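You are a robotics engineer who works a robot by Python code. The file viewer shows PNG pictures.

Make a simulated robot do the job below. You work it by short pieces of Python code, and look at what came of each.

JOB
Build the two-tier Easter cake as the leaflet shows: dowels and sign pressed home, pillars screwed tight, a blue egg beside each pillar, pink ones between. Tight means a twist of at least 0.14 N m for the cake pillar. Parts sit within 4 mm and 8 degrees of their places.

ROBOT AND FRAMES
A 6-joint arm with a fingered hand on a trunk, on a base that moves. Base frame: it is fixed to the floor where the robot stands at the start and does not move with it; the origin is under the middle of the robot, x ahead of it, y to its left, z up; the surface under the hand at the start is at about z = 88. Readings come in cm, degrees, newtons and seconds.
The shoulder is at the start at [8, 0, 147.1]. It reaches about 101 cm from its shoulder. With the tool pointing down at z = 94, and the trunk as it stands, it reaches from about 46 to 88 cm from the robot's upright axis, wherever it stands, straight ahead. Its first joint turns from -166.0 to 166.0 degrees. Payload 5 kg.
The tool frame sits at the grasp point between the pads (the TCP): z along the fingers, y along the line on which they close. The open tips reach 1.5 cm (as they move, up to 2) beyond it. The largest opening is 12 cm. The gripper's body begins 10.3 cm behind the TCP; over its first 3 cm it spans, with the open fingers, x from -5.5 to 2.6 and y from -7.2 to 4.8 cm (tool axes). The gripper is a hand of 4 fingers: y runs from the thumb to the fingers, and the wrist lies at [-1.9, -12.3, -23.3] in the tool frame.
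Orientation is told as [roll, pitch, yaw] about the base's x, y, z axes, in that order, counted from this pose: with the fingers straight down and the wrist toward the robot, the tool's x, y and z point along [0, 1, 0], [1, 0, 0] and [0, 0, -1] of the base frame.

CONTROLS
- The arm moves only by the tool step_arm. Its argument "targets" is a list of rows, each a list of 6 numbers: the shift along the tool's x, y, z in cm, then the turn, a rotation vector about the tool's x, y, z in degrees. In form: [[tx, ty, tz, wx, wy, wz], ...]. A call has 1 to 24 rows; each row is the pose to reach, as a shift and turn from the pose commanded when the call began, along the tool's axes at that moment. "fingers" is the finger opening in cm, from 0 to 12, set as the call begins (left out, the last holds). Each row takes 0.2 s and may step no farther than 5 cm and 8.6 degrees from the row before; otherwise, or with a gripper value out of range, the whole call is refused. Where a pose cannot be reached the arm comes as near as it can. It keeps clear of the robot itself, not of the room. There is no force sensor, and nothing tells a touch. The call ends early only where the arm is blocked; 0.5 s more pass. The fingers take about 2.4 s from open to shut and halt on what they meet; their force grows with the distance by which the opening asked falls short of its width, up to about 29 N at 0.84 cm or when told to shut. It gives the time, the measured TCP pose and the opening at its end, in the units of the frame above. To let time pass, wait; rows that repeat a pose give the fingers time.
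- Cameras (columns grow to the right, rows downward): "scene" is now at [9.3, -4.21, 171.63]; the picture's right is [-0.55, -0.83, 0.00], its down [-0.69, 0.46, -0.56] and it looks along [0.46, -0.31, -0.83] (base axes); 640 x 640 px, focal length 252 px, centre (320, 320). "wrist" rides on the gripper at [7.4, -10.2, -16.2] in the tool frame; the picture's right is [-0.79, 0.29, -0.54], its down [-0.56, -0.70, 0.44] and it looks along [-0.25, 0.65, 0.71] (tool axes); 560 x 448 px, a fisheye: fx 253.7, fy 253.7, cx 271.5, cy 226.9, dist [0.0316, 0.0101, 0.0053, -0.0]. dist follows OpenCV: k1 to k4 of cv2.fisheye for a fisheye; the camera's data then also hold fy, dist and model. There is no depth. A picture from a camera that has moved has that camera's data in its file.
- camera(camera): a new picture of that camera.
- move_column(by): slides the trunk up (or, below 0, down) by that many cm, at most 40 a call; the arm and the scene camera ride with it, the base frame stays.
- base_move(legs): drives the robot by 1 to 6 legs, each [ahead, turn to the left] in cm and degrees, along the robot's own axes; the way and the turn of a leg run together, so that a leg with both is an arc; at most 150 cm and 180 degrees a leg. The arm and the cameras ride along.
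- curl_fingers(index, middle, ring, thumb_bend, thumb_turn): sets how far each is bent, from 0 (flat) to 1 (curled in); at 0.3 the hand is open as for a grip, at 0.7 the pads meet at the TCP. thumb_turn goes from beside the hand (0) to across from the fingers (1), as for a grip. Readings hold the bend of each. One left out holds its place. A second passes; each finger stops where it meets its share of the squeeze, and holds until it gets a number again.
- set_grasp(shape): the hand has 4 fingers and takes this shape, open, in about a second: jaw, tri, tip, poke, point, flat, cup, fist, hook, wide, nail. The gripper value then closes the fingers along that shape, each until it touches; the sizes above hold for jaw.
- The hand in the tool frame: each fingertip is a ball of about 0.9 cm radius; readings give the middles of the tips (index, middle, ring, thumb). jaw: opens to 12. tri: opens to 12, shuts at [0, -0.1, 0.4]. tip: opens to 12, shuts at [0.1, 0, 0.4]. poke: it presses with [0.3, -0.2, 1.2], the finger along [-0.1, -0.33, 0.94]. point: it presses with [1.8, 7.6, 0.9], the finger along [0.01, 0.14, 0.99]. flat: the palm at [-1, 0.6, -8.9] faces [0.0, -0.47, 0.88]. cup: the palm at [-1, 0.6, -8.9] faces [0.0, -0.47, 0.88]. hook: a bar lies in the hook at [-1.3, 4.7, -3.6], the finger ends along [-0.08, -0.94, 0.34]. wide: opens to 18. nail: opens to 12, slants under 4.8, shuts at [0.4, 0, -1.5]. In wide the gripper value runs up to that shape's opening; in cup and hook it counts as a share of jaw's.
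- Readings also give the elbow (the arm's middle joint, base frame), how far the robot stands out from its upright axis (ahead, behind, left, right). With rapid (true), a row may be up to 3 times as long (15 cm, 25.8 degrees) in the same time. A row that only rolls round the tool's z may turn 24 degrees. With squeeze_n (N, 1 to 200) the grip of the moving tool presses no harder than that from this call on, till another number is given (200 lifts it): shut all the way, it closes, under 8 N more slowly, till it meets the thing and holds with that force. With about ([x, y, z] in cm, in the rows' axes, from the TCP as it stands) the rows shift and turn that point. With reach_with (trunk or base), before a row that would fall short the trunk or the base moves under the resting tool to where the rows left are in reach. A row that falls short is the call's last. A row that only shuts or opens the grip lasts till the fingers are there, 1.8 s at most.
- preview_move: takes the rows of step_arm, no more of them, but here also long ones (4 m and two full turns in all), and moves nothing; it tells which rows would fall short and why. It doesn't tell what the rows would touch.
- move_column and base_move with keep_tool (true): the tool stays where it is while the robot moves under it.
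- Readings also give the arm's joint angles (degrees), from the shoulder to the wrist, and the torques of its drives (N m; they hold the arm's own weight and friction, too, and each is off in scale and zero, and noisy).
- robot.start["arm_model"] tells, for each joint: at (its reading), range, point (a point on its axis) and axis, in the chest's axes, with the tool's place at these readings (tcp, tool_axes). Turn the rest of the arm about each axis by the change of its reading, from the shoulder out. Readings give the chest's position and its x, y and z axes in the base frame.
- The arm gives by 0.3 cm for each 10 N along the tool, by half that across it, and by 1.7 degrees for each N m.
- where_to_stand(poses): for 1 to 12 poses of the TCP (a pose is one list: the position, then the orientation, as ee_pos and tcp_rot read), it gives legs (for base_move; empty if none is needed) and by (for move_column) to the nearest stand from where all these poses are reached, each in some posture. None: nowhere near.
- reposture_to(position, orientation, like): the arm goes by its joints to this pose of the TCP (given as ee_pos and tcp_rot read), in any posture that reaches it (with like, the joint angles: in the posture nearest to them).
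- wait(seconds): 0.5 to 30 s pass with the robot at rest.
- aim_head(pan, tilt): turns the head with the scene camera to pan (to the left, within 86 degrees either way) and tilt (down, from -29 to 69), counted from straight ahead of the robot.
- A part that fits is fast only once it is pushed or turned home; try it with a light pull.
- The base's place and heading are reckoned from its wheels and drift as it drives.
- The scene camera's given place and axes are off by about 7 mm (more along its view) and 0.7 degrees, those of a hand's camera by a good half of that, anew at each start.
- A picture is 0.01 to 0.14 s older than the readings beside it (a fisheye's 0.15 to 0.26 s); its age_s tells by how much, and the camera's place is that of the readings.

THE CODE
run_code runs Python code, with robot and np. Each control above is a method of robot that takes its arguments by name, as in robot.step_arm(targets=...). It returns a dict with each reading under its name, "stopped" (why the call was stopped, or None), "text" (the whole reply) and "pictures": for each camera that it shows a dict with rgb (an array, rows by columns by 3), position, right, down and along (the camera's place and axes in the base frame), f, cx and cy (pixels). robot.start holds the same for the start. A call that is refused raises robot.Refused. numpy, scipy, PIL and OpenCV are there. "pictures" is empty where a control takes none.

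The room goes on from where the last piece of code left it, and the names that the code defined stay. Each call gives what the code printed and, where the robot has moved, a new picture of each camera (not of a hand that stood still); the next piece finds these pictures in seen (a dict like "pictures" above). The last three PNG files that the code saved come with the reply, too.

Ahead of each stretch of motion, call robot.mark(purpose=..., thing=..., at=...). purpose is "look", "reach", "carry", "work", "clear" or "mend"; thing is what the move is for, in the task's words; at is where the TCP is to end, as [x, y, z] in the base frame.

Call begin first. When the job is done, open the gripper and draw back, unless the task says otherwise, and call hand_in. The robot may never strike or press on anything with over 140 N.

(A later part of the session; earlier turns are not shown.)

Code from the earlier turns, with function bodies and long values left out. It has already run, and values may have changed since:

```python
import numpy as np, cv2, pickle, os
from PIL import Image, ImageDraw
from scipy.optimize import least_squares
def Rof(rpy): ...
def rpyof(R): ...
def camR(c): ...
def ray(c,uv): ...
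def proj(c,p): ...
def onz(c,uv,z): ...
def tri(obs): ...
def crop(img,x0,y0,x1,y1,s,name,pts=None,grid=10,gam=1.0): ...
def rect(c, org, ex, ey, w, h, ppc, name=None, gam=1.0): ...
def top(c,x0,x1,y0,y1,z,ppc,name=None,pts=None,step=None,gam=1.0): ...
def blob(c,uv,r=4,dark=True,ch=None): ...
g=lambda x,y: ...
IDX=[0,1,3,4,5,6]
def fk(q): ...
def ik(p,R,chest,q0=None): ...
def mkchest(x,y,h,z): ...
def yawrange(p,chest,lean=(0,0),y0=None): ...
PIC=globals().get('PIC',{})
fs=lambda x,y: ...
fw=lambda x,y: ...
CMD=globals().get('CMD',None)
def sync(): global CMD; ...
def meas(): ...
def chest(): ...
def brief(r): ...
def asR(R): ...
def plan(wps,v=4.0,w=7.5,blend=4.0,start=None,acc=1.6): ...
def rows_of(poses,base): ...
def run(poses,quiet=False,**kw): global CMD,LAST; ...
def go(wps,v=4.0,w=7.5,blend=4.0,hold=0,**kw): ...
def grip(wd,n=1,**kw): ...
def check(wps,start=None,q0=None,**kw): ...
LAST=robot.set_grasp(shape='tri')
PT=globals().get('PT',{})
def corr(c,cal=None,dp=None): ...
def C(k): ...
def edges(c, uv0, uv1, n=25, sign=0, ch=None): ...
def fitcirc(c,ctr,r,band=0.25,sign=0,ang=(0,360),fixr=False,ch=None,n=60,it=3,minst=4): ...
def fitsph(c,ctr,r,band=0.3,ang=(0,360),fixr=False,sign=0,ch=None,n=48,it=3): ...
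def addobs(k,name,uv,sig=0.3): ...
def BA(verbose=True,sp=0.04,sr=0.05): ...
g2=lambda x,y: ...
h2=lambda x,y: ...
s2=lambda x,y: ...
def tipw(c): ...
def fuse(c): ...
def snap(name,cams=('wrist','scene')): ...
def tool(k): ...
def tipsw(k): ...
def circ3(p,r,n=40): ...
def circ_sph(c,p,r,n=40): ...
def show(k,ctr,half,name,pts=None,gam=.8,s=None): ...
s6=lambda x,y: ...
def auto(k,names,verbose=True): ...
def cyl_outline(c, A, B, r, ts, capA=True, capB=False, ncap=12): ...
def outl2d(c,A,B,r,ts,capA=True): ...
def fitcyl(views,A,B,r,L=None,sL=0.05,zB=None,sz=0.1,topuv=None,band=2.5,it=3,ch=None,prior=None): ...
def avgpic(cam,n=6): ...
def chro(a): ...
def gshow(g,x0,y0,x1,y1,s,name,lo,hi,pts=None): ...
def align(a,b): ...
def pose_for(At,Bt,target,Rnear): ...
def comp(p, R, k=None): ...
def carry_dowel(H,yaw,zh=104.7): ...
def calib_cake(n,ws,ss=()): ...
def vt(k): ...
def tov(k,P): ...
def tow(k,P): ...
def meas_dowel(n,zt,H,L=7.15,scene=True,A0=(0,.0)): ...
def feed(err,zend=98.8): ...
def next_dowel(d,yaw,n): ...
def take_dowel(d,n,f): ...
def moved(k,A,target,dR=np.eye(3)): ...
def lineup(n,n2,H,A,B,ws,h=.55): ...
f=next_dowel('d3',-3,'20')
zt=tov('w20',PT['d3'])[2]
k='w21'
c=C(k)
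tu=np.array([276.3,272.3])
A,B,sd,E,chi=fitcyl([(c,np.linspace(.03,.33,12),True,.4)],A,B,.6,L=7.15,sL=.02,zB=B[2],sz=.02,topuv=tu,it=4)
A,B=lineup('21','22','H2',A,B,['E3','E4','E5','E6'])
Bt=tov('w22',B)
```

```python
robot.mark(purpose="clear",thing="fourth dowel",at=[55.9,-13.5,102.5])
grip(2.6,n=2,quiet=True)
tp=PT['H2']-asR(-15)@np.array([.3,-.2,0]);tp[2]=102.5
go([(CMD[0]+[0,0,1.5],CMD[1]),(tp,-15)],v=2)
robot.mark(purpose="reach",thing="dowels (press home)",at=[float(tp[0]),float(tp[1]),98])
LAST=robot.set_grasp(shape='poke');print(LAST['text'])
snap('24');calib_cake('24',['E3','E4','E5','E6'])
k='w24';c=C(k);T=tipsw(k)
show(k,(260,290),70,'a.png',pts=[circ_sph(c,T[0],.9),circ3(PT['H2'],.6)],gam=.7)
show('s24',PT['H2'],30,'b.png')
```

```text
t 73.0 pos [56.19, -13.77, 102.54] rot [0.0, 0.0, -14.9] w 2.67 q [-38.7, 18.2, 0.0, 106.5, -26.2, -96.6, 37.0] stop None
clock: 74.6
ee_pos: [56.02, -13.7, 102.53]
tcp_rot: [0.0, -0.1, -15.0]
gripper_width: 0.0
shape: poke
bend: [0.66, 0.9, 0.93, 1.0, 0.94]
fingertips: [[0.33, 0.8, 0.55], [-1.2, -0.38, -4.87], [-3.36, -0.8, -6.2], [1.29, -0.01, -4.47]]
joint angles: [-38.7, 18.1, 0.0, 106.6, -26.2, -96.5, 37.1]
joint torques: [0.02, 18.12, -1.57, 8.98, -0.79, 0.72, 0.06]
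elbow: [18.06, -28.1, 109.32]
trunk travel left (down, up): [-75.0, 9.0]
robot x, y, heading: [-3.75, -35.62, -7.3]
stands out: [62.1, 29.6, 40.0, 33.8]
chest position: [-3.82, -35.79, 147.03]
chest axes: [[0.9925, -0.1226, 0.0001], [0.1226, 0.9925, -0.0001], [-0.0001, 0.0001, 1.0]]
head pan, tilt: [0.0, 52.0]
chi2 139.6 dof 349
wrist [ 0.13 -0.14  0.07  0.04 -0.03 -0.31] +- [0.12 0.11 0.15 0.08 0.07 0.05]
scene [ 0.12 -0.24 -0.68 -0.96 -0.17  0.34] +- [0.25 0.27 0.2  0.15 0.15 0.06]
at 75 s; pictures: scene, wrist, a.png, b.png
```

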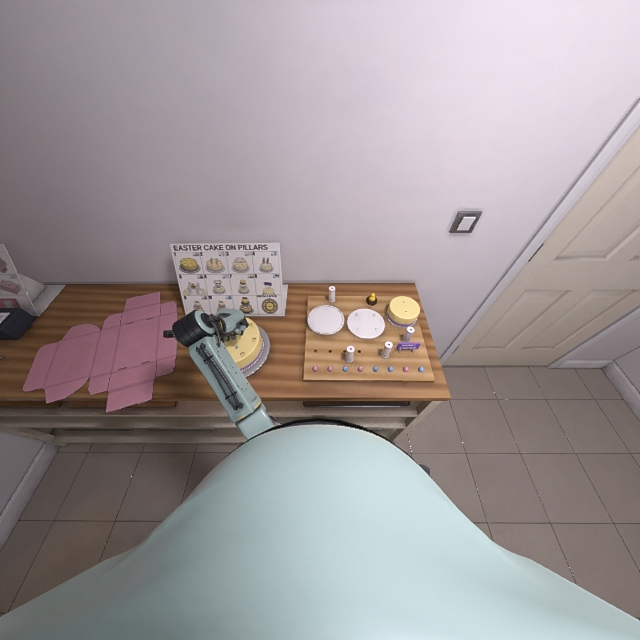

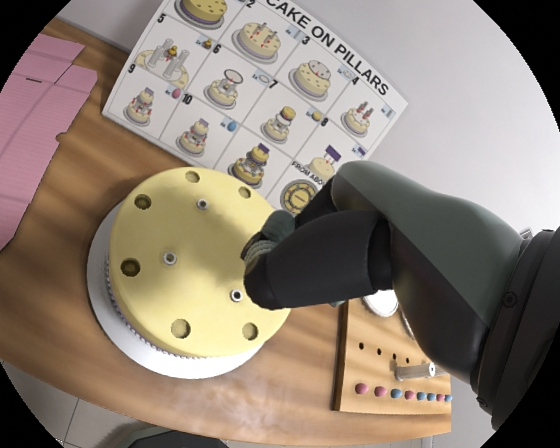

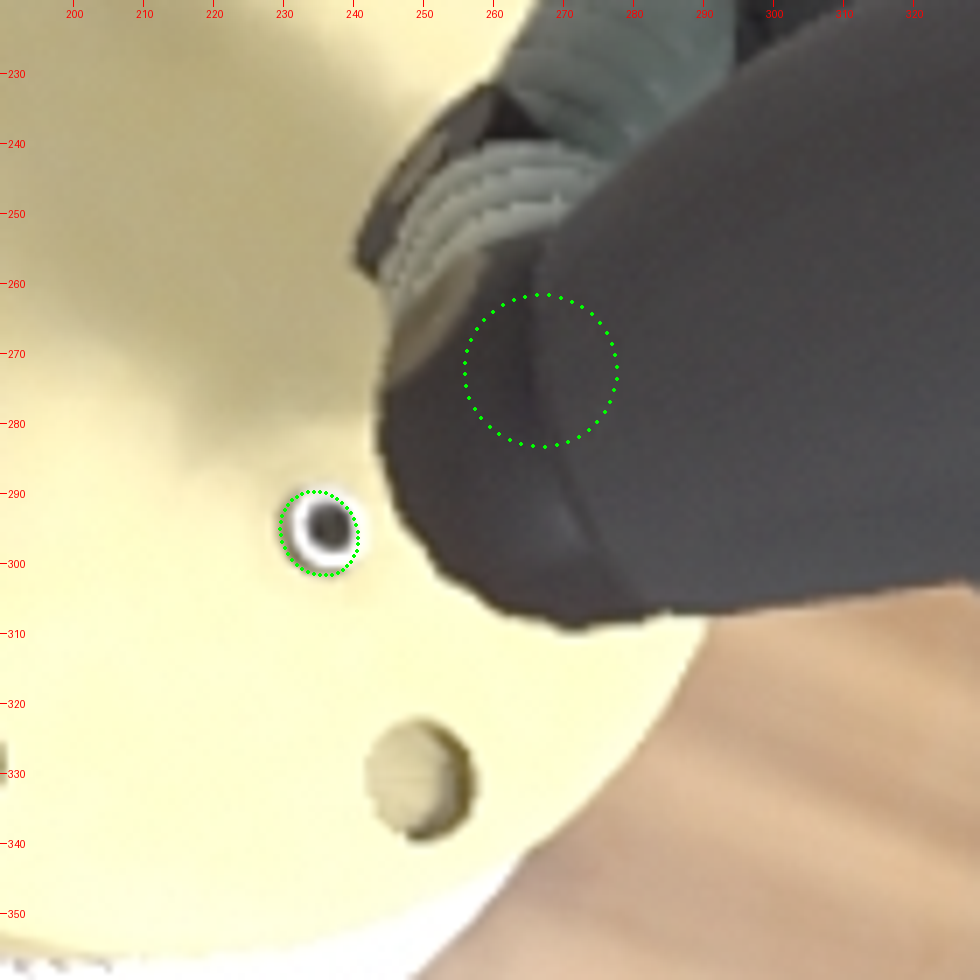

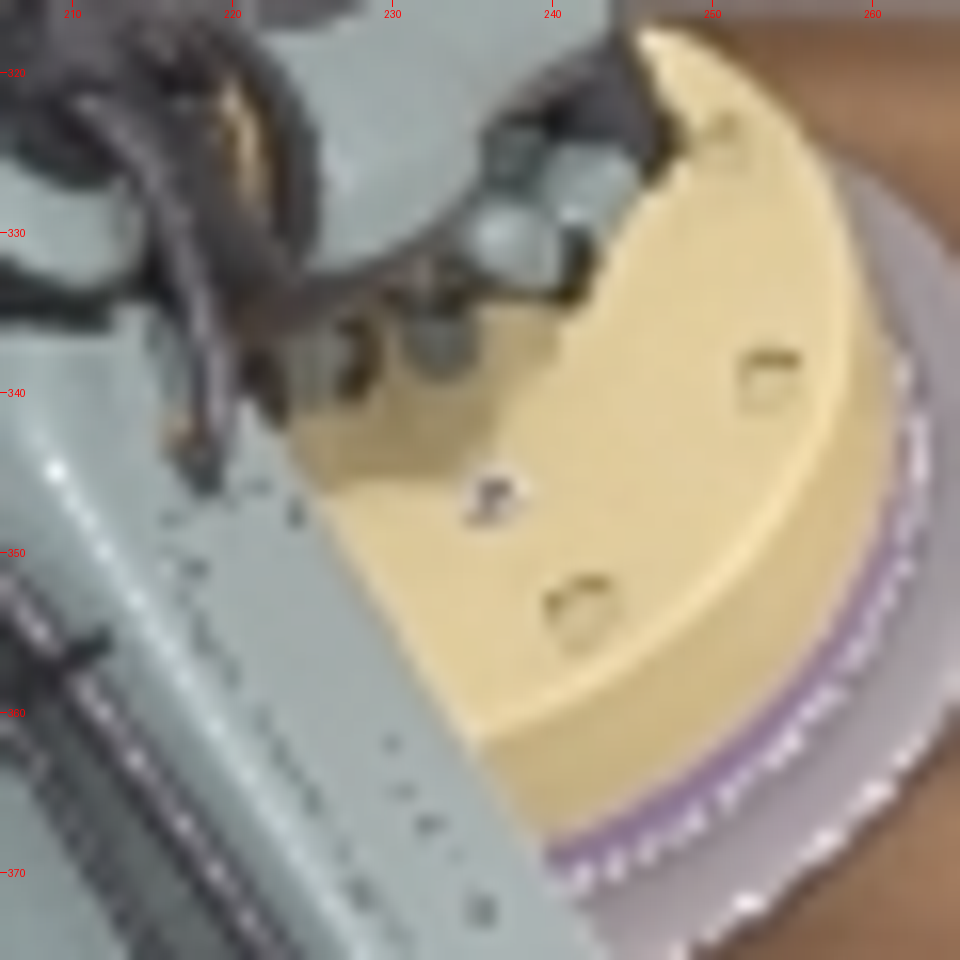

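```python
def over(H,tip,h,yaw):
    R=asR(yaw);return PT[H]+[0,0,h+.9]-R@np.array(tip)
p=over('H2',[.35,.4,.45],1.0,-15)
go([(p,-15)],v=2,hold=1);print(LAST['fingertips'],LAST['bend'],LAST['joint torques'],CMD[0]-meas()[0])
pm,R=meas();print(pm+R@np.array(LAST['fingertips'][0])-PT['H2'])
```

```text
t 75.7 pos [55.54, -13.55, 98.92] rot [0.0, 0.0, -15.0] w 0.0 q [-39.2, 15.4, 0.0, 104.0, -26.3, -92.1, 39.8] stop None
[[0.37, 0.05, 0.45], [-1.23, -0.43, -5.6], [-3.35, -0.82, -6.46], [0.89, -0.45, -4.85]] [0.71, 0.93, 0.95, 1.0, 1.0] [-0.3, 17.88, -2.07, 9.0, -0.76, 0.76, 0.08] [ 0.06 -0.09  0.14]
[-0.39  0.2   1.76]
at 76 s; pictures: scene, wrist
```

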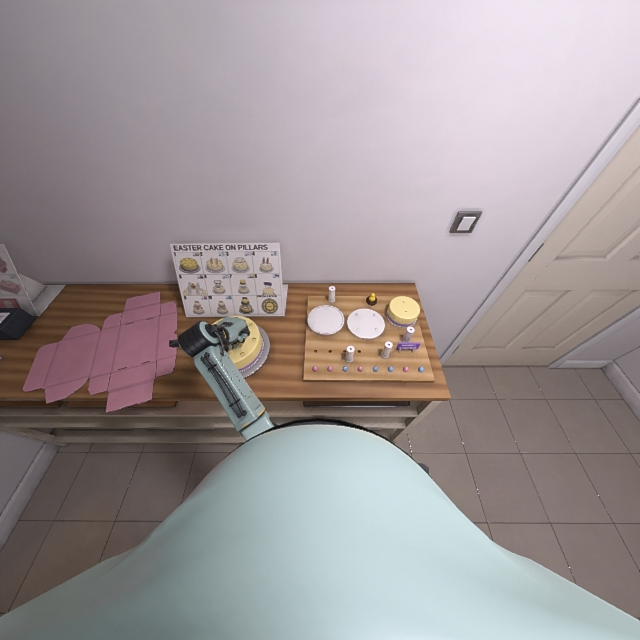

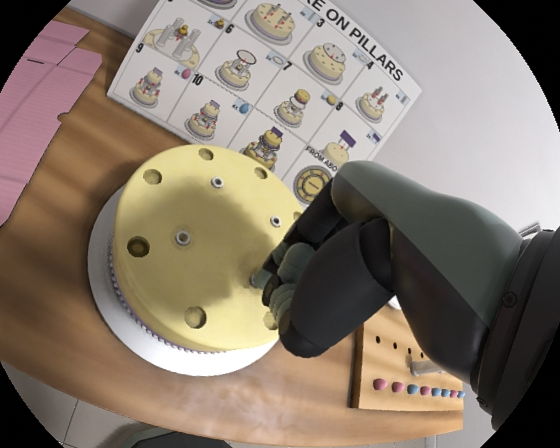

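```python
robot.mark(purpose="work",thing="dowel (press home)",at=[55.9,-13.7,97.9])
p=CMD[0]+[.39,-.2,0]
go([(p+[0,0,-.3],-15,1),(p+[0,0,-1.5],-15,.4)],blend=.1,hold=1)
print(LAST['fingertips'],LAST['bend'],LAST['joint torques'],CMD[0]-meas()[0])
pm,R=meas();print(pm+R@np.array(LAST['fingertips'][0])-PT['H2'])
snap('25',('wrist',));show('w25',(262,285),40,'a.png',pts=[circ3(PT['H2'],.6,16)],gam=.7)
```

```text
t 77.0 pos [55.96, -13.97, 98.03] rot [0.1, -0.5, -15.3] w 0.0 q [-38.7, 15.3, 0.0, 102.4, -26.2, -90.1, 40.3] stop None
[[0.36, -0.17, 0.29], [-1.23, -0.43, -5.6], [-3.35, -0.82, -6.46], [0.88, -0.54, -4.82]] [0.71, 0.93, 0.95, 1.0, 1.0] [-1.09, 12.03, -2.45, 4.84, 0.73, -0.01, 0.02] [ 0.03  0.13 -0.47]
[-0.19 -0.17  1.03]
at 77 s; pictures: scene, wrist, a.png
```

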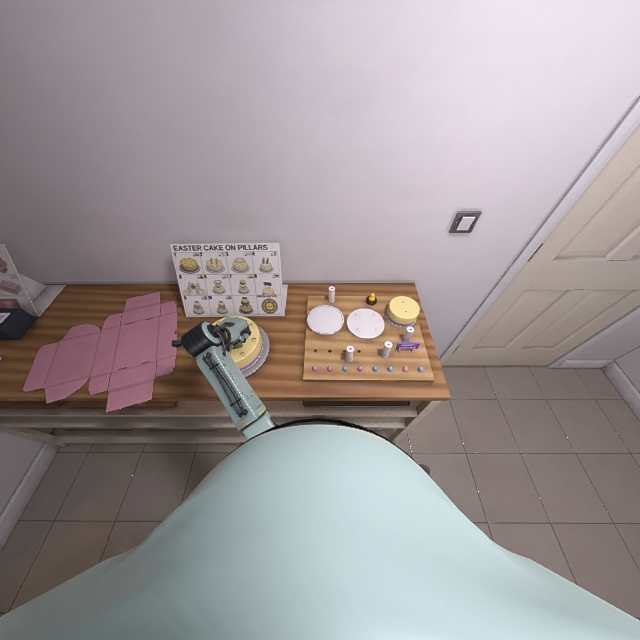

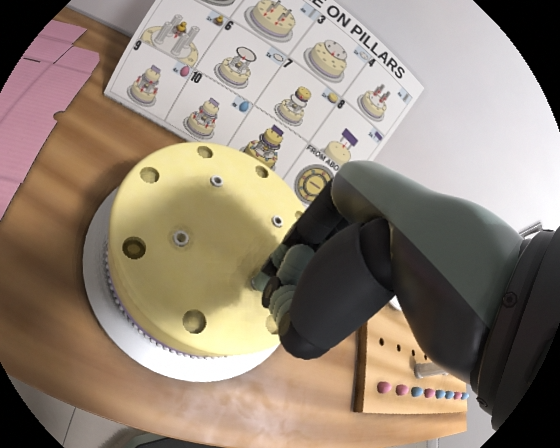

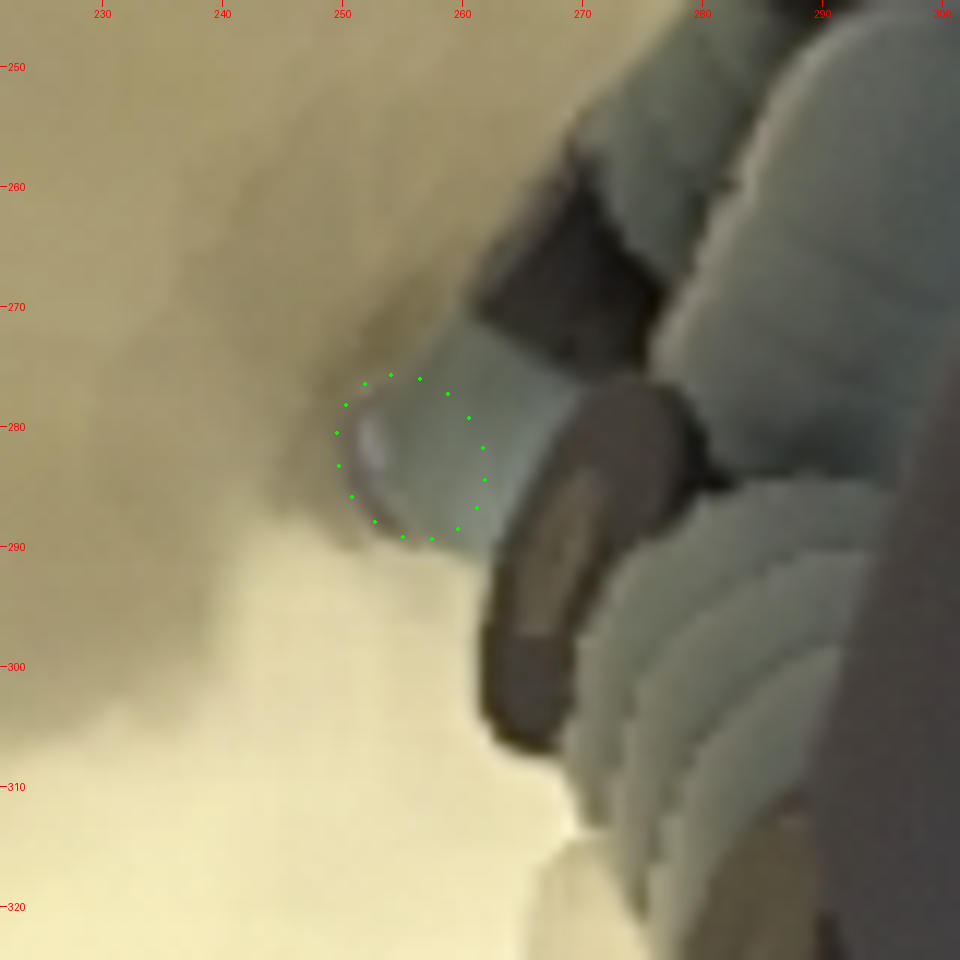

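```python
def force(t0,r=None):
    r=r or LAST;q=np.array(r['joint angles']);p,R,_=fk(q);J=[]
    for i in IDX:
        q2=q.copy();q2[i]+=.01;J.append((fk(q2)[0]-p)/np.radians(.01)/100)
    J=np.array(J);dt=(np.array(r['joint torques'])-np.array(t0))[IDX]
    w=1/np.array([.7,.7,.5,.3,.15,.1])
    return chest()[1]@np.linalg.lstsq(J*w[:,None],-dt*w,rcond=None)[0]
T0=[-0.3, 17.88, -2.07, 9.0, -0.76, 0.76, 0.08]
print(force(T0))
def tipinfo(H):
    pm,R=meas();print('tip',LAST['fingertips'][0],'rel',pm+R@np.array(LAST['fingertips'][0])-PT[H],'lag',CMD[0]-pm,'F',force(T0))
go([(CMD[0]+[.2,.03,-.45],-15)],v=.3,hold=1);tipinfo('H2')
```

```text
[-0.31 -2.47 11.02]
!! clock: 78.1
ee_pos: [56.09, -13.89, 98.2]
tcp_rot: [0.3, -0.7, -15.2]
gripper_width: 0.0
shape: poke
bend: [0.72, 0.93, 0.95, 1.0, 1.0]
fingertips: [[0.36, -0.17, 0.29], [-1.23, -0.43, -5.6], [-3.35, -0.82, -6.46], [0.81, -0.4, -4.86]]
joint angles: [-38.6, 15.5, 0.0, 102.1, -26.3, -89.8, 40.3]
joint torques: [-1.92, 9.49, -2.43, 1.58, 1.92, -0.04, -0.06]
elbow: [16.76, -29.16, 108.9]
joints allow a turn about the tool's z of: [50.0, -150.0]
trunk travel left (down, up): [-75.0, 9.0]
robot x, y, heading: [-3.75, -35.62, -7.4]
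stands out: [62.0, 29.6, 39.9, 33.8]
chest position: [-4.05, -36.0, 147.05]
chest axes: [[0.9924, -0.1228, 0.002], [0.1228, 0.9924, 0.0017], [-0.0022, -0.0014, 1.0]]
head pan, tilt: [0.0, 52.0]
Traceback (most recent call last):
  File "code43", line 13, in <module>
    go([(CMD[0]+[.2,.03,-.45],-15)],v=.3,hold=1);tipinfo('H2')
    ~~^^^^^^^^^^^^^^^^^^^^^^^^^^^^^^^^^^^^^^^^^^
RuntimeError: stopped
at 78 s; pictures: scene, wrist
```

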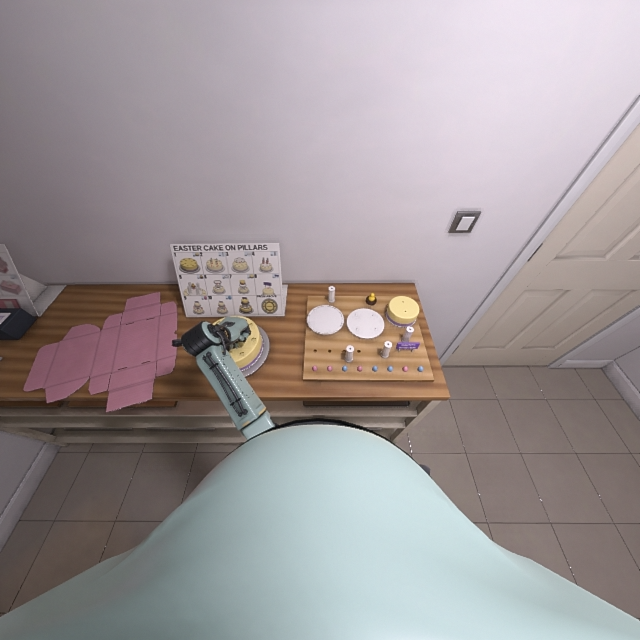

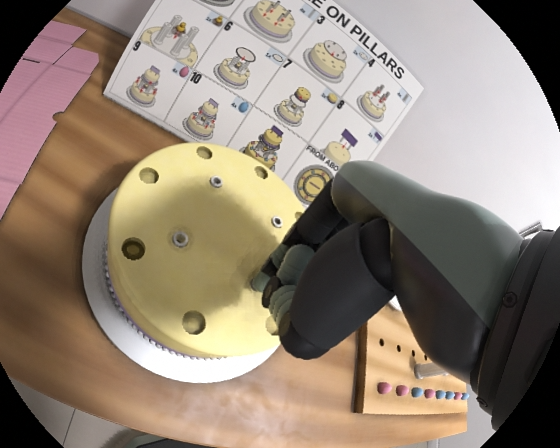

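```python
CMD=(p+np.array([0,0,-1.5])+[.2,.03,-.45],asR(-15));print(CMD[0])
src=open('/workdir/lib4.py').read().replace("CMD[0])>1.0","CMD[0])>2.5");open('/workdir/lib4.py','w').write(src);exec(src)
tipinfo('H2')
snap('26',('wrist',))
for n in('25','26'): auto('w'+n,['E3','E4','E5','E6','E7'],verbose=False)
BA(False)
for k in('w25','w26'):
    print(k,tipsw(k)[0]-PT['H2'],vt(k)[0])
    for H in['H0','H1','H3']:
        c=C(k);ft=fitcirc(c,PT[H]+[0,0,.3],.35,band=.2,sign=1,it=4)
        s=least_squares(lambda h:proj(c,PT[H]+[0,0,h[0]])-ft['uv'],[.3]);print(H,'proud',s.x,s.fun)
a=show('w25',(256,283),15,None,pts=[circ3(PT['H2'],.625,12)],gam=.7,s=18);b=show('w26',(256,283),15,None,pts=[circ3(PT['H2'],.625,12)],gam=.7,s=18)
Image.fromarray(np.hstack([np.array(a),np.array(b)])).save('a.png')
crop(PIC['w15'],180,0,300,110,9,'b.png')
crop(PIC['w10'],190,0,420,170,5,'c.png')
```

```text
[ 56.19 -13.81  97.11]
tip [0.36, -0.17, 0.29] rel [-0.05 -0.09  1.2 ] lag [ 0.1   0.08 -1.09] F [-2.68 -5.42 19.27]
chi2 151.7 dof 367
wrist [ 0.07 -0.11  0.12  0.06 -0.01 -0.31] +- [0.12 0.11 0.15 0.07 0.07 0.05]
scene [ 0.11 -0.21 -0.62 -0.96 -0.18  0.34] +- [0.25 0.27 0.2  0.15 0.14 0.06]
w25 [-0.16 -0.09  1.25] [ 56.18 -13.96  98.21]
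H0 proud [0.26] [-0.38 -0.26]
H1 proud [0.23] [0.18 0.21]
H3 proud [0.26] [0.26 0.16]
w26 [-0.07 -0.11  1.23] [ 56.27 -13.99  98.19]
H0 proud [0.28] [-0.34 -0.23]
H1 proud [0.24] [0.32 0.38]
H3 proud [0.26] [0.39 0.24]
at 78 s; pictures: a.png, b.png, c.png
```

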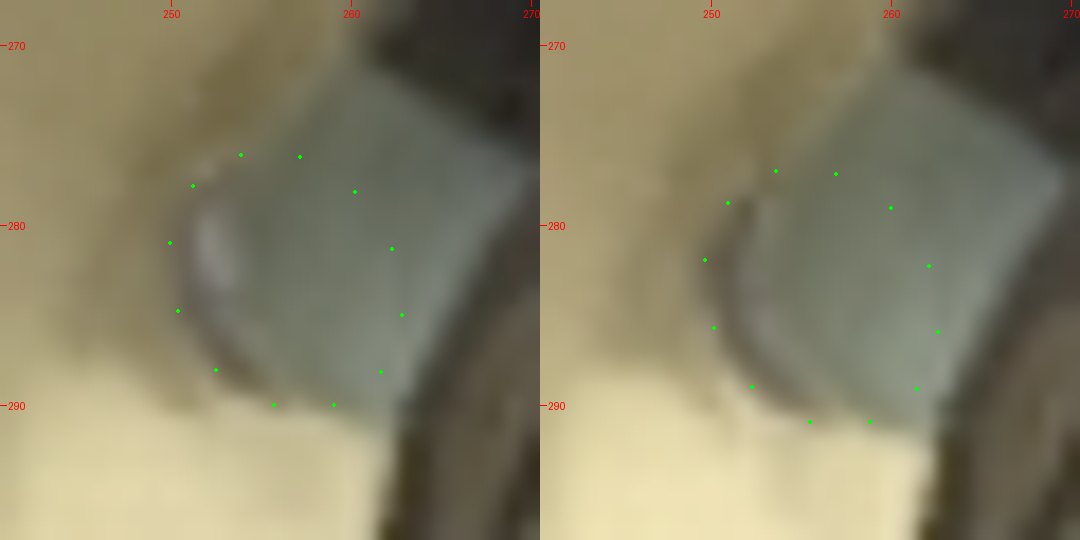

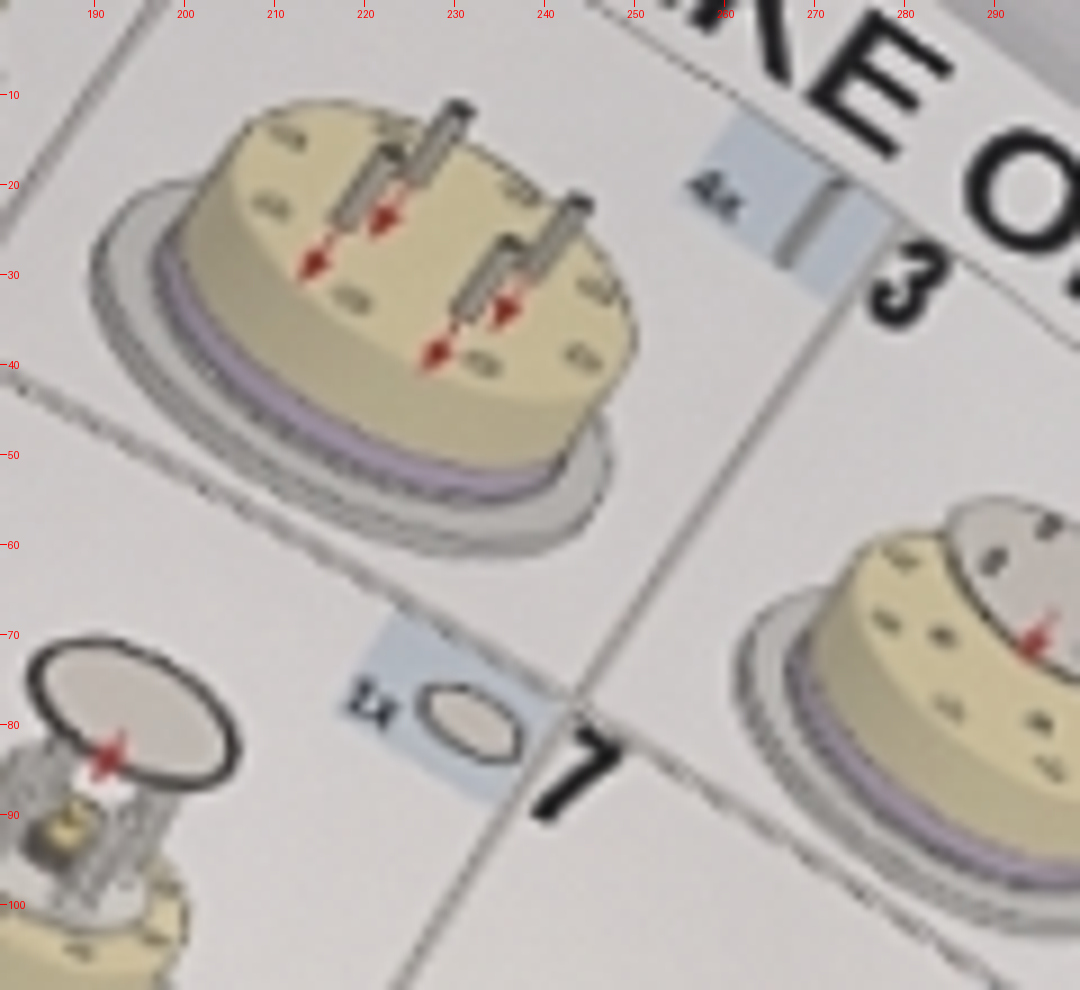

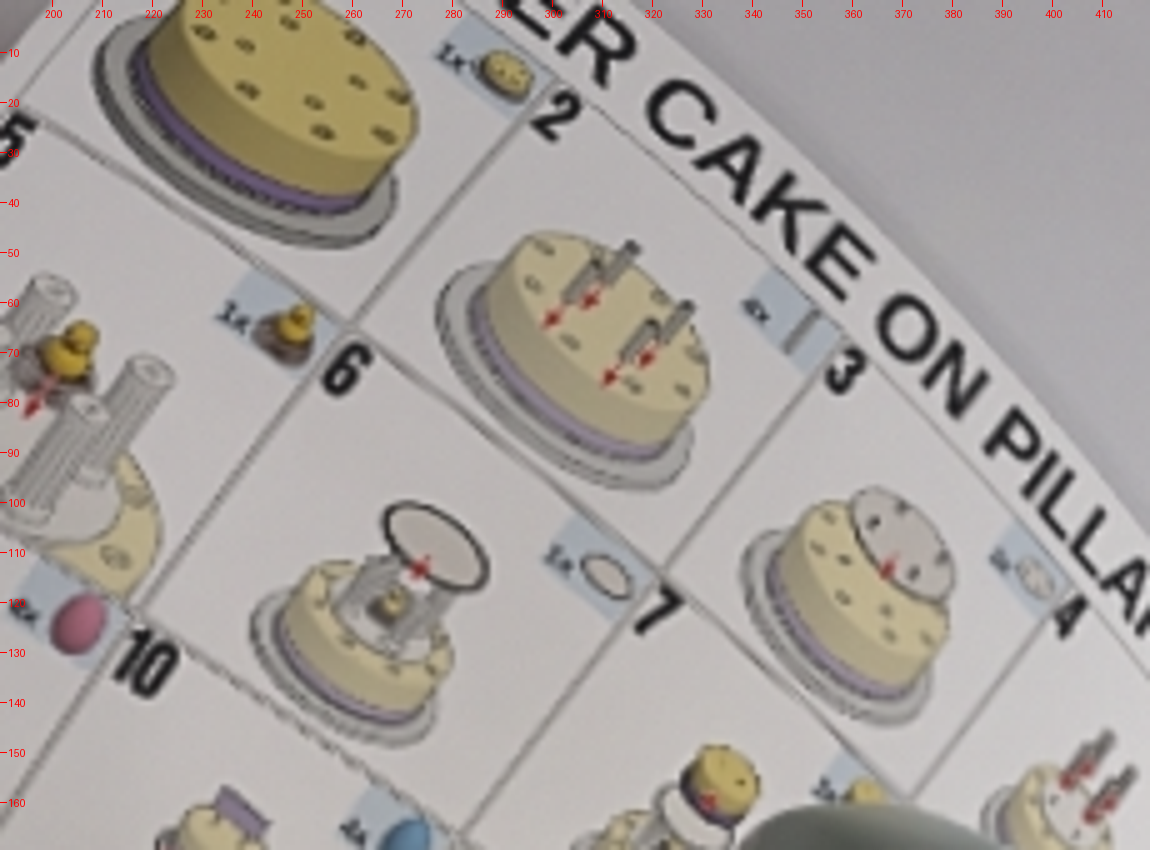

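```python
go([(CMD[0]+[.1,.03,-.65],-15)],v=.3,hold=1);tipinfo('H2')
snap('27',('wrist',));auto('w27',['E3','E4','E5','E6','E7'],verbose=False);BA(False)
k='w27';print(k,tipsw(k)[0]-PT['H2'],vt(k)[0])
a=show('w26',(256,283),15,None,pts=[circ3(PT['H2'],.625,12)],gam=.7,s=18);b=show('w27',(256,283),15,None,pts=[circ3(PT['H2'],.625,12)],gam=.7,s=18)
Image.fromarray(np.hstack([np.array(a),np.array(b)])).save('a.png')
```

```text
t 79.4 pos [56.48, -14.15, 98.15] rot [0.6, -1.0, -15.1] w 0.0 q [-38.4, 15.5, 0.0, 101.8, -26.1, -89.1, 40.4] stop None
tip [0.52, -0.36, 0.24] rel [ 0.18 -0.15  1.27] lag [-0.19  0.37 -1.69] F [-1.49 -5.88 27.31]
chi2 155.7 dof 375
wrist [ 0.05 -0.1   0.13  0.05 -0.01 -0.32] +- [0.12 0.1  0.15 0.07 0.07 0.05]
scene [ 0.12 -0.21 -0.6  -0.97 -0.18  0.35] +- [0.25 0.27 0.19 0.15 0.14 0.06]
w27 [ 0.09 -0.04  1.27] [ 56.57 -14.11  98.14]
at 79 s; pictures: scene, wrist, a.png
```

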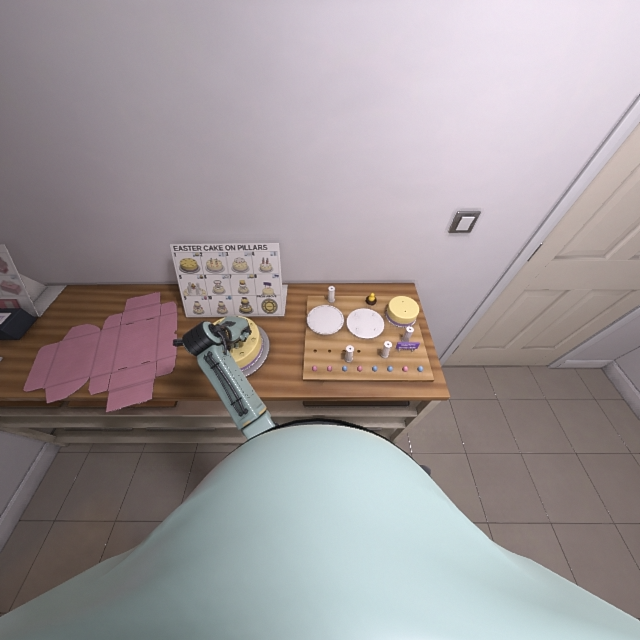

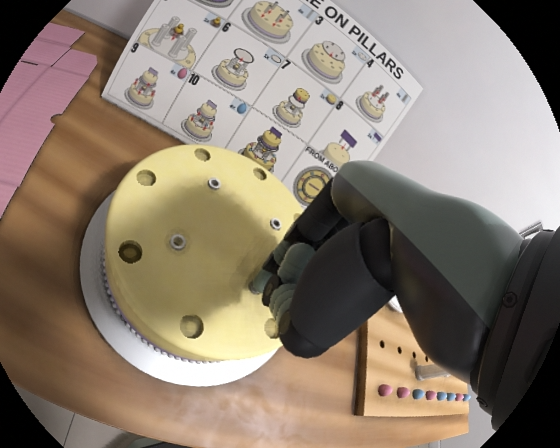

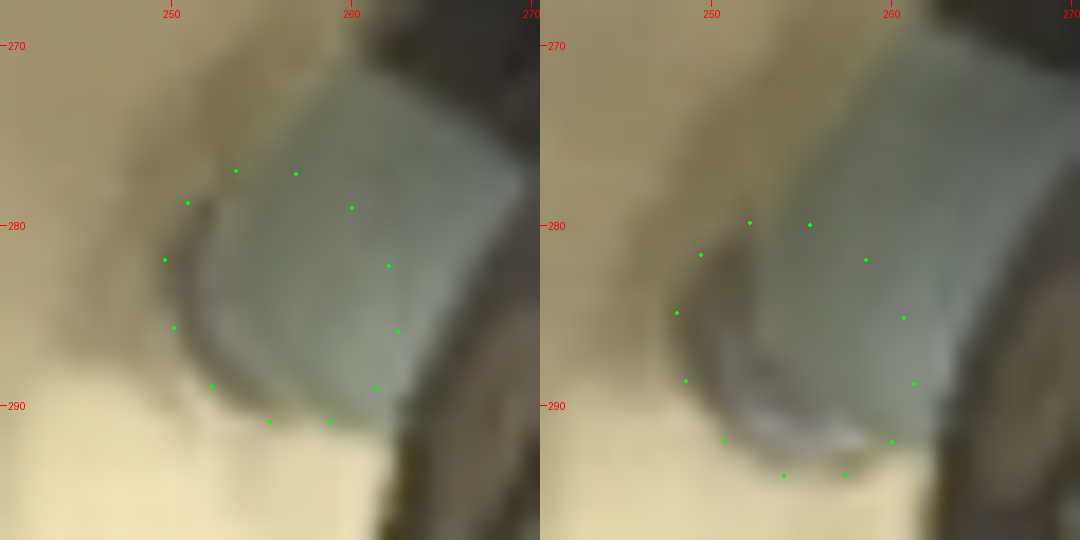

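```python
TIP=[.37,.05,.45]
robot.mark(purpose="reach",thing="next dowel (press home)",at=list(over('H1',TIP,0,-15)))
p1=over('H1',TIP,2.2,-15)
go([(CMD[0]+[0,0,3.6],-15),(p1,-15)],v=2.5,hold=1,blend=2);tipinfo('H1')
snap('28',('wrist',));auto('w28',['E3','E4','E5','E6','E7','E0'],verbose=False);BA(False)
def proud(k,Hs):
    for H in Hs:
        c=C(k);ft=fitcirc(c,PT[H]+[0,0,.25],.35,band=.2,sign=1,it=4)
        s=least_squares(lambda h:proj(c,PT[H]+[0,0,h[0]])-ft['uv'],[.3]);print(k,H,'proud',s.x,s.fun,'px/cm %.1f'%np.linalg.norm(s.jac),'r %.2f'%ft['r'])
proud('w24',['H0','H2','H3']);proud('w28',['H0','H2','H3'])
ims=[np.array(show(k,PT[H],10,None,gam=.8,s=18))[:360,:360] for k in('w24','w28') for H in('H0','H2','H3')]
Image.fromarray(np.vstack([np.hstack(ims[:3]),np.hstack(ims[3:])])).save('a.png')
```

```text
t 80.9 pos [63.02, -15.31, 100.04] rot [-0.1, 0.0, -15.1] w 0.0 q [-33.2, 23.7, 0.0, 93.4, -23.4, -87.9, 35.9] stop None
tip [0.42, 0.09, 0.36] rel [ 0.06 -0.04  3.05] lag [-0.    0.07  0.14] F [ 1.01 -0.14 -2.52]
chi2 191.9 dof 385
wrist [-0.05 -0.06  0.22  0.07  0.01 -0.31] +- [0.12 0.1  0.15 0.07 0.07 0.05]
scene [ 0.08 -0.13 -0.47 -0.96 -0.17  0.36] +- [0.25 0.27 0.19 0.15 0.14 0.06]
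w24 H0 proud [0.29] [0.04 0.03] px/cm 5.8 r 0.36
w24 H2 proud [0.33] [0.04 0.08] px/cm 5.1 r 0.36
w24 H3 proud [0.24] [0.35 0.22] px/cm 4.5 r 0.38
w28 H0 proud [0.27] [-0.04 -0.03] px/cm 5.5 r 0.37
w28 H2 proud [0.34] [-0.01  0.18] px/cm 5.0 r 0.38
w28 H3 proud [0.22] [0.34 0.24] px/cm 1.9 r 0.38
at 81 s; pictures: scene, wrist, a.png
```

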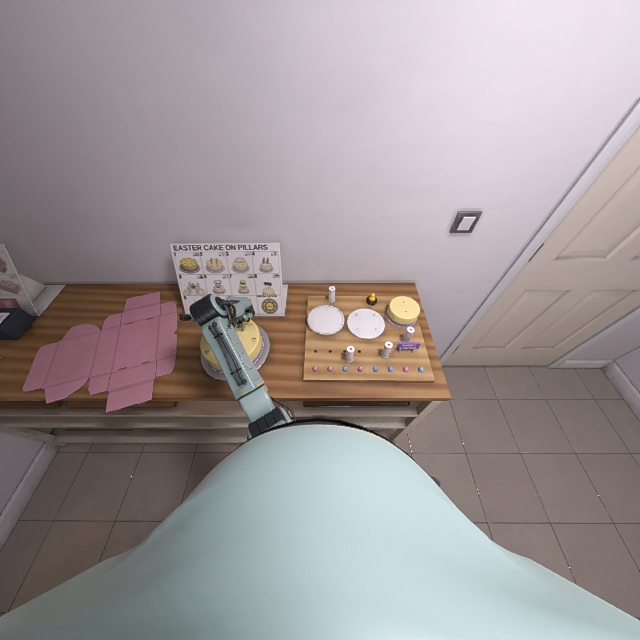

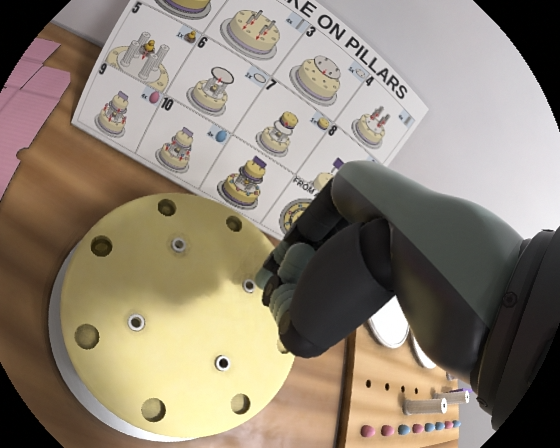

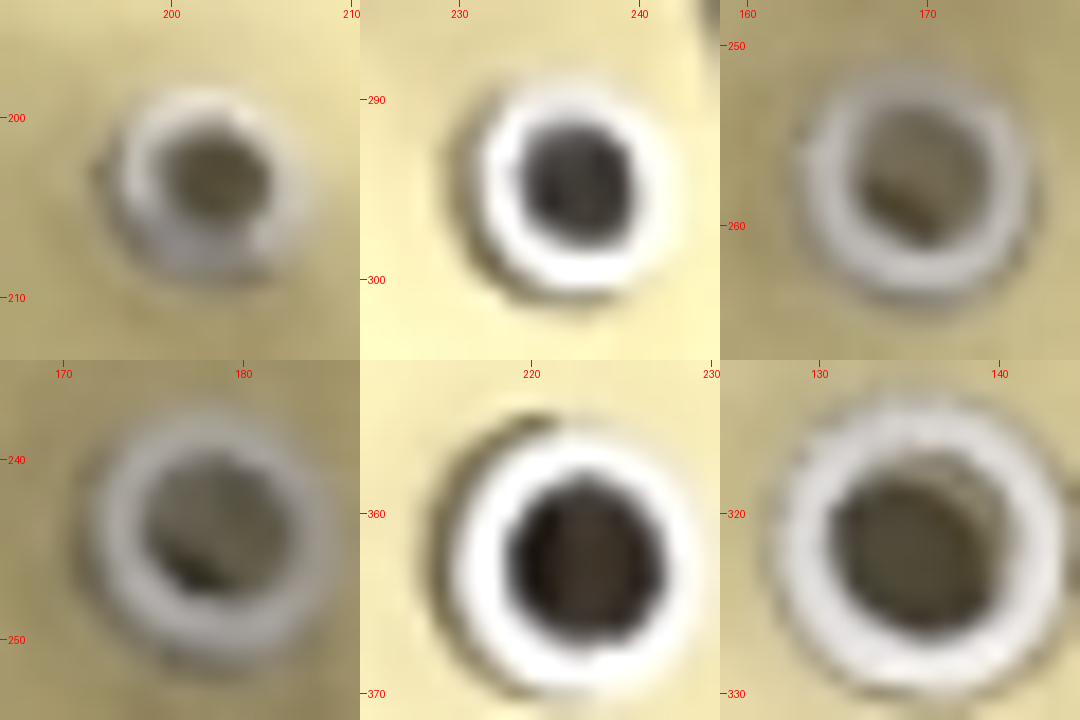

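```python
src=open('/workdir/lib4.py').read().replace("CMD[0])>2.5","CMD[0])>4.5");open('/workdir/lib4.py','w').write(src);exec(src)
Rp=align(asR(-15)@np.array([-.08,-.3,.95]),np.array([0,0,-1.]))@asR(-15);print(rpyof(Rp))
TIP=np.array([.39,.07,.4])
def over(H,h): return PT[H]+[0,0,h+.9]-Rp@TIP
wp=[(over('H1',.9),Rp)]
check(wp);go(wp,v=2,hold=1);T0=LAST['joint torques'];tipinfo('H1')
pm,R=meas();e=pm+R@TIP-PT['H1'];e[2]=0
robot.mark(purpose="work",thing="dowel (press home)",at=list(over('H1',0)))
pc=CMD[0]-e
go([(pc+[0,0,-.4],Rp,1),(pc+[0,0,-2.0],Rp,.45)],blend=.1,hold=1);tipinfo('H1')
snap('29',('wrist',));show('w29',(262,285),40,'a.png',pts=[circ3(PT['H1'],.6,16)],gam=.7)
```

```text
[  4.81 -17.47 -15.74]
rows 5 ik err 0.00 max joint step 6 margin 29 q [-37.  13.   0.  98. -35. -69.  47.]
t 82.2 pos [62.89, -15.11, 98.43] rot [5.0, -17.5, -15.8] w 0.0 q [-37.0, 12.9, 0.0, 98.1, -35.0, -68.5, 46.9] stop None
tip [0.42, 0.09, 0.36] rel [-0.02  0.16  1.67] lag [ 0.03 -0.13  0.18] F [0. 0. 0.]
t 83.8 pos [62.94, -15.25, 97.9] rot [5.4, -18.3, -16.0] w 0.0 q [-36.9, 12.4, 0.0, 97.0, -35.8, -66.3, 48.3] stop None
tip [0.42, 0.03, 0.38] rel [-0.01  0.03  1.11] lag [ 0.02 -0.12 -1.29] F [-2.6  -1.76 21.15]
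at 84 s; pictures: scene, wrist, a.png
```

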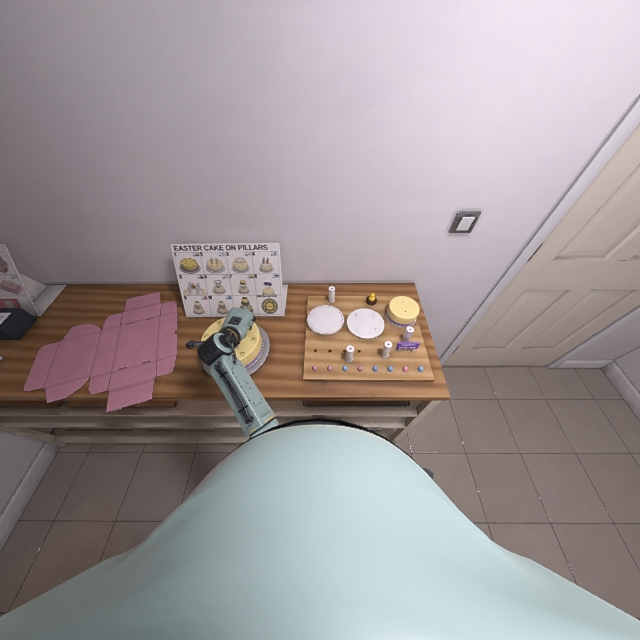

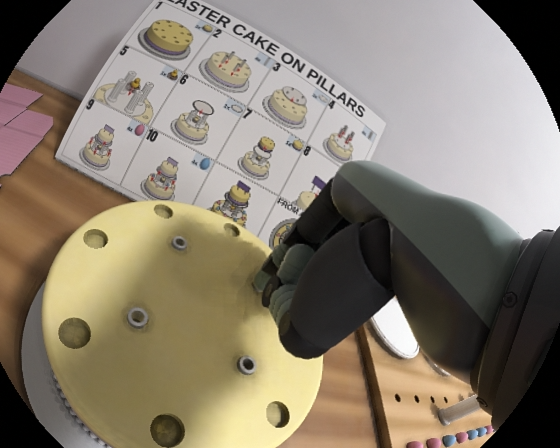

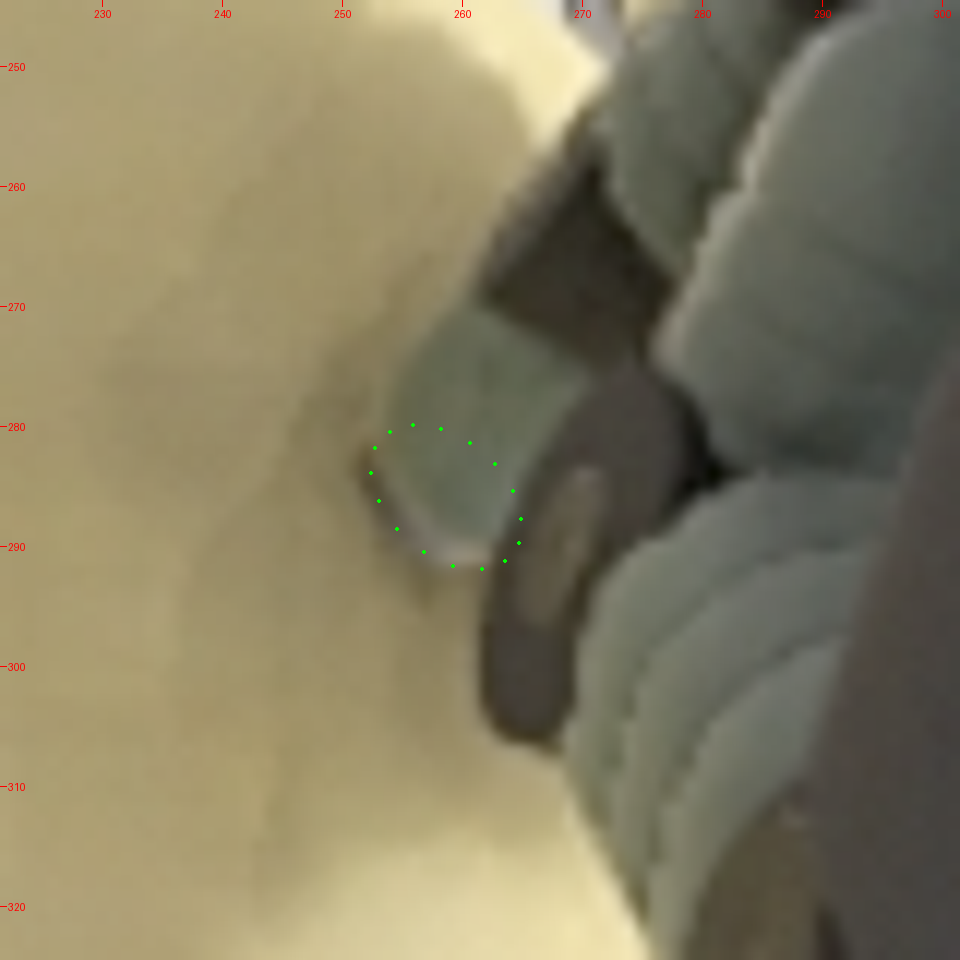

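```python
auto('w29',['E3','E4','E5','E6','E7','E0']);BA(False)
for k,H in(('w25','H2'),('w26','H2'),('w27','H2'),('w29','H1')): print(k,tipsw(k)[0]-PT[H])
proud('w29',['H0','H2','H3'])
ims=[np.array(show('w29',PT[H],14,None,gam=.7,s=18,pts=[circ3(PT[H],.625,10)]))[:500,:500] for H in('H0','H1','H2','H3')]
Image.fromarray(np.vstack([np.hstack(ims[:2]),np.hstack(ims[2:])])).save('a.png')
```

```text
w29 E3 [277.58 413.82] [-1.06 -0.68] r 0.87 mad 0.008 n 60
w29 E4 [167.41 429.86] [-1.45 -0.74] r 0.86 mad 0.007 n 59
w29 E5 [ 74.21 332.32] [-1.4  -1.04] r 0.87 mad 0.004 n 60
w29 E6 [ 95.19 238.04] [-1.21 -0.87] r 0.87 mad 0.008 n 60
w29 E7 [163.03 210.7 ] [-1.08 -0.4 ] r 0.85 mad 0.011 n 60
w29 E0 [231.3 229.2] [-1.16 -0.61] r 0.86 mad 0.020 n 52
chi2 198.6 dof 397
wrist [-0.01 -0.08  0.16  0.08  0.01 -0.31] +- [0.09 0.08 0.09 0.07 0.06 0.05]
scene [ 0.1  -0.16 -0.55 -0.95 -0.18  0.35] +- [0.25 0.26 0.15 0.15 0.14 0.06]
w25 [-0.17 -0.12  1.34]
w26 [-0.08 -0.14  1.32]
w27 [ 0.08 -0.06  1.34]
w29 [-0.04 -0.09  1.06]
w29 H0 proud [0.25] [-0.1  -0.05] px/cm 9.4 r 0.36
w29 H2 proud [0.31] [0.05 0.07] px/cm 9.2 r 0.38
w29 H3 proud [0.26] [0.75 0.27] px/cm 8.1 r 0.38
at 84 s; pictures: a.png
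```

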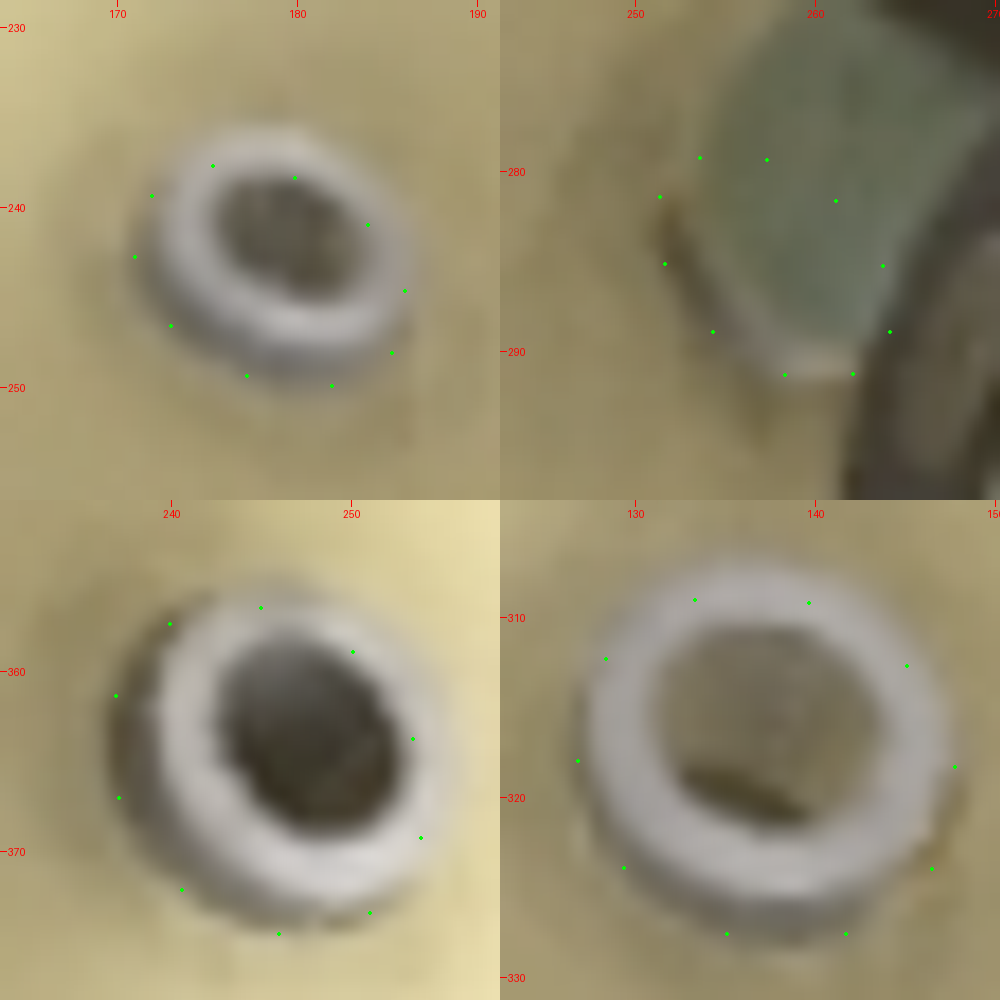

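```python
go([(CMD[0]+[0,0,-.8],Rp)],v=.4,hold=1);tipinfo('H1')
snap('30',('wrist',));auto('w30',['E3','E4','E5','E6','E7','E0'],verbose=False)
robot.mark(purpose="reach",thing="next dowel (press home)",at=list(over('H0',0)))
go([(CMD[0]+[0,0,4.4],Rp),(over('H0',1.2)+[0,-1.5,1],Rp),(over('H0',1.2),Rp)],v=2.5,hold=1,blend=1.5);T0=LAST['joint torques'];tipinfo('H0')
snap('31');auto('w31',['E3','E4','E5','E6'],verbose=False);BA(False)
print(tipsw('w30')[0]-PT['H1'])
show('w31',(280,300),90,'a.png',gam=.7)
show('s31',PT['H1'],25,'b.png')
```

```text
t 84.7 pos [62.76, -15.18, 97.93] rot [5.8, -18.9, -16.2] w 0.0 q [-37.0, 12.1, 0.0, 96.7, -36.3, -65.5, 49.1] stop None
tip [0.39, 0.09, 0.39] rel [-0.12  0.05  1.07] lag [ 0.2  -0.19 -2.12] F [-7.49 -2.57 35.72]
t 86.5 pos [64.37, -8.08, 98.78] rot [4.8, -17.4, -15.9] w 0.0 q [-43.1, 20.1, 0.0, 88.3, -39.5, -70.0, 53.4] stop None
tip [0.36, 0.16, 0.34] rel [0.01 0.04 1.97] lag [ 0.05 -0.1   0.21] F [0. 0. 0.]
chi2 208.4 dof 415
wrist [-0.   -0.07  0.15  0.08  0.   -0.33] +- [0.08 0.07 0.07 0.07 0.06 0.05]
scene [ 0.12 -0.17 -0.57 -0.96 -0.2   0.35] +- [0.25 0.25 0.13 0.15 0.14 0.06]
[-0.04 -0.07  1.09]
at 87 s; pictures: scene, wrist, a.png, b.png
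```

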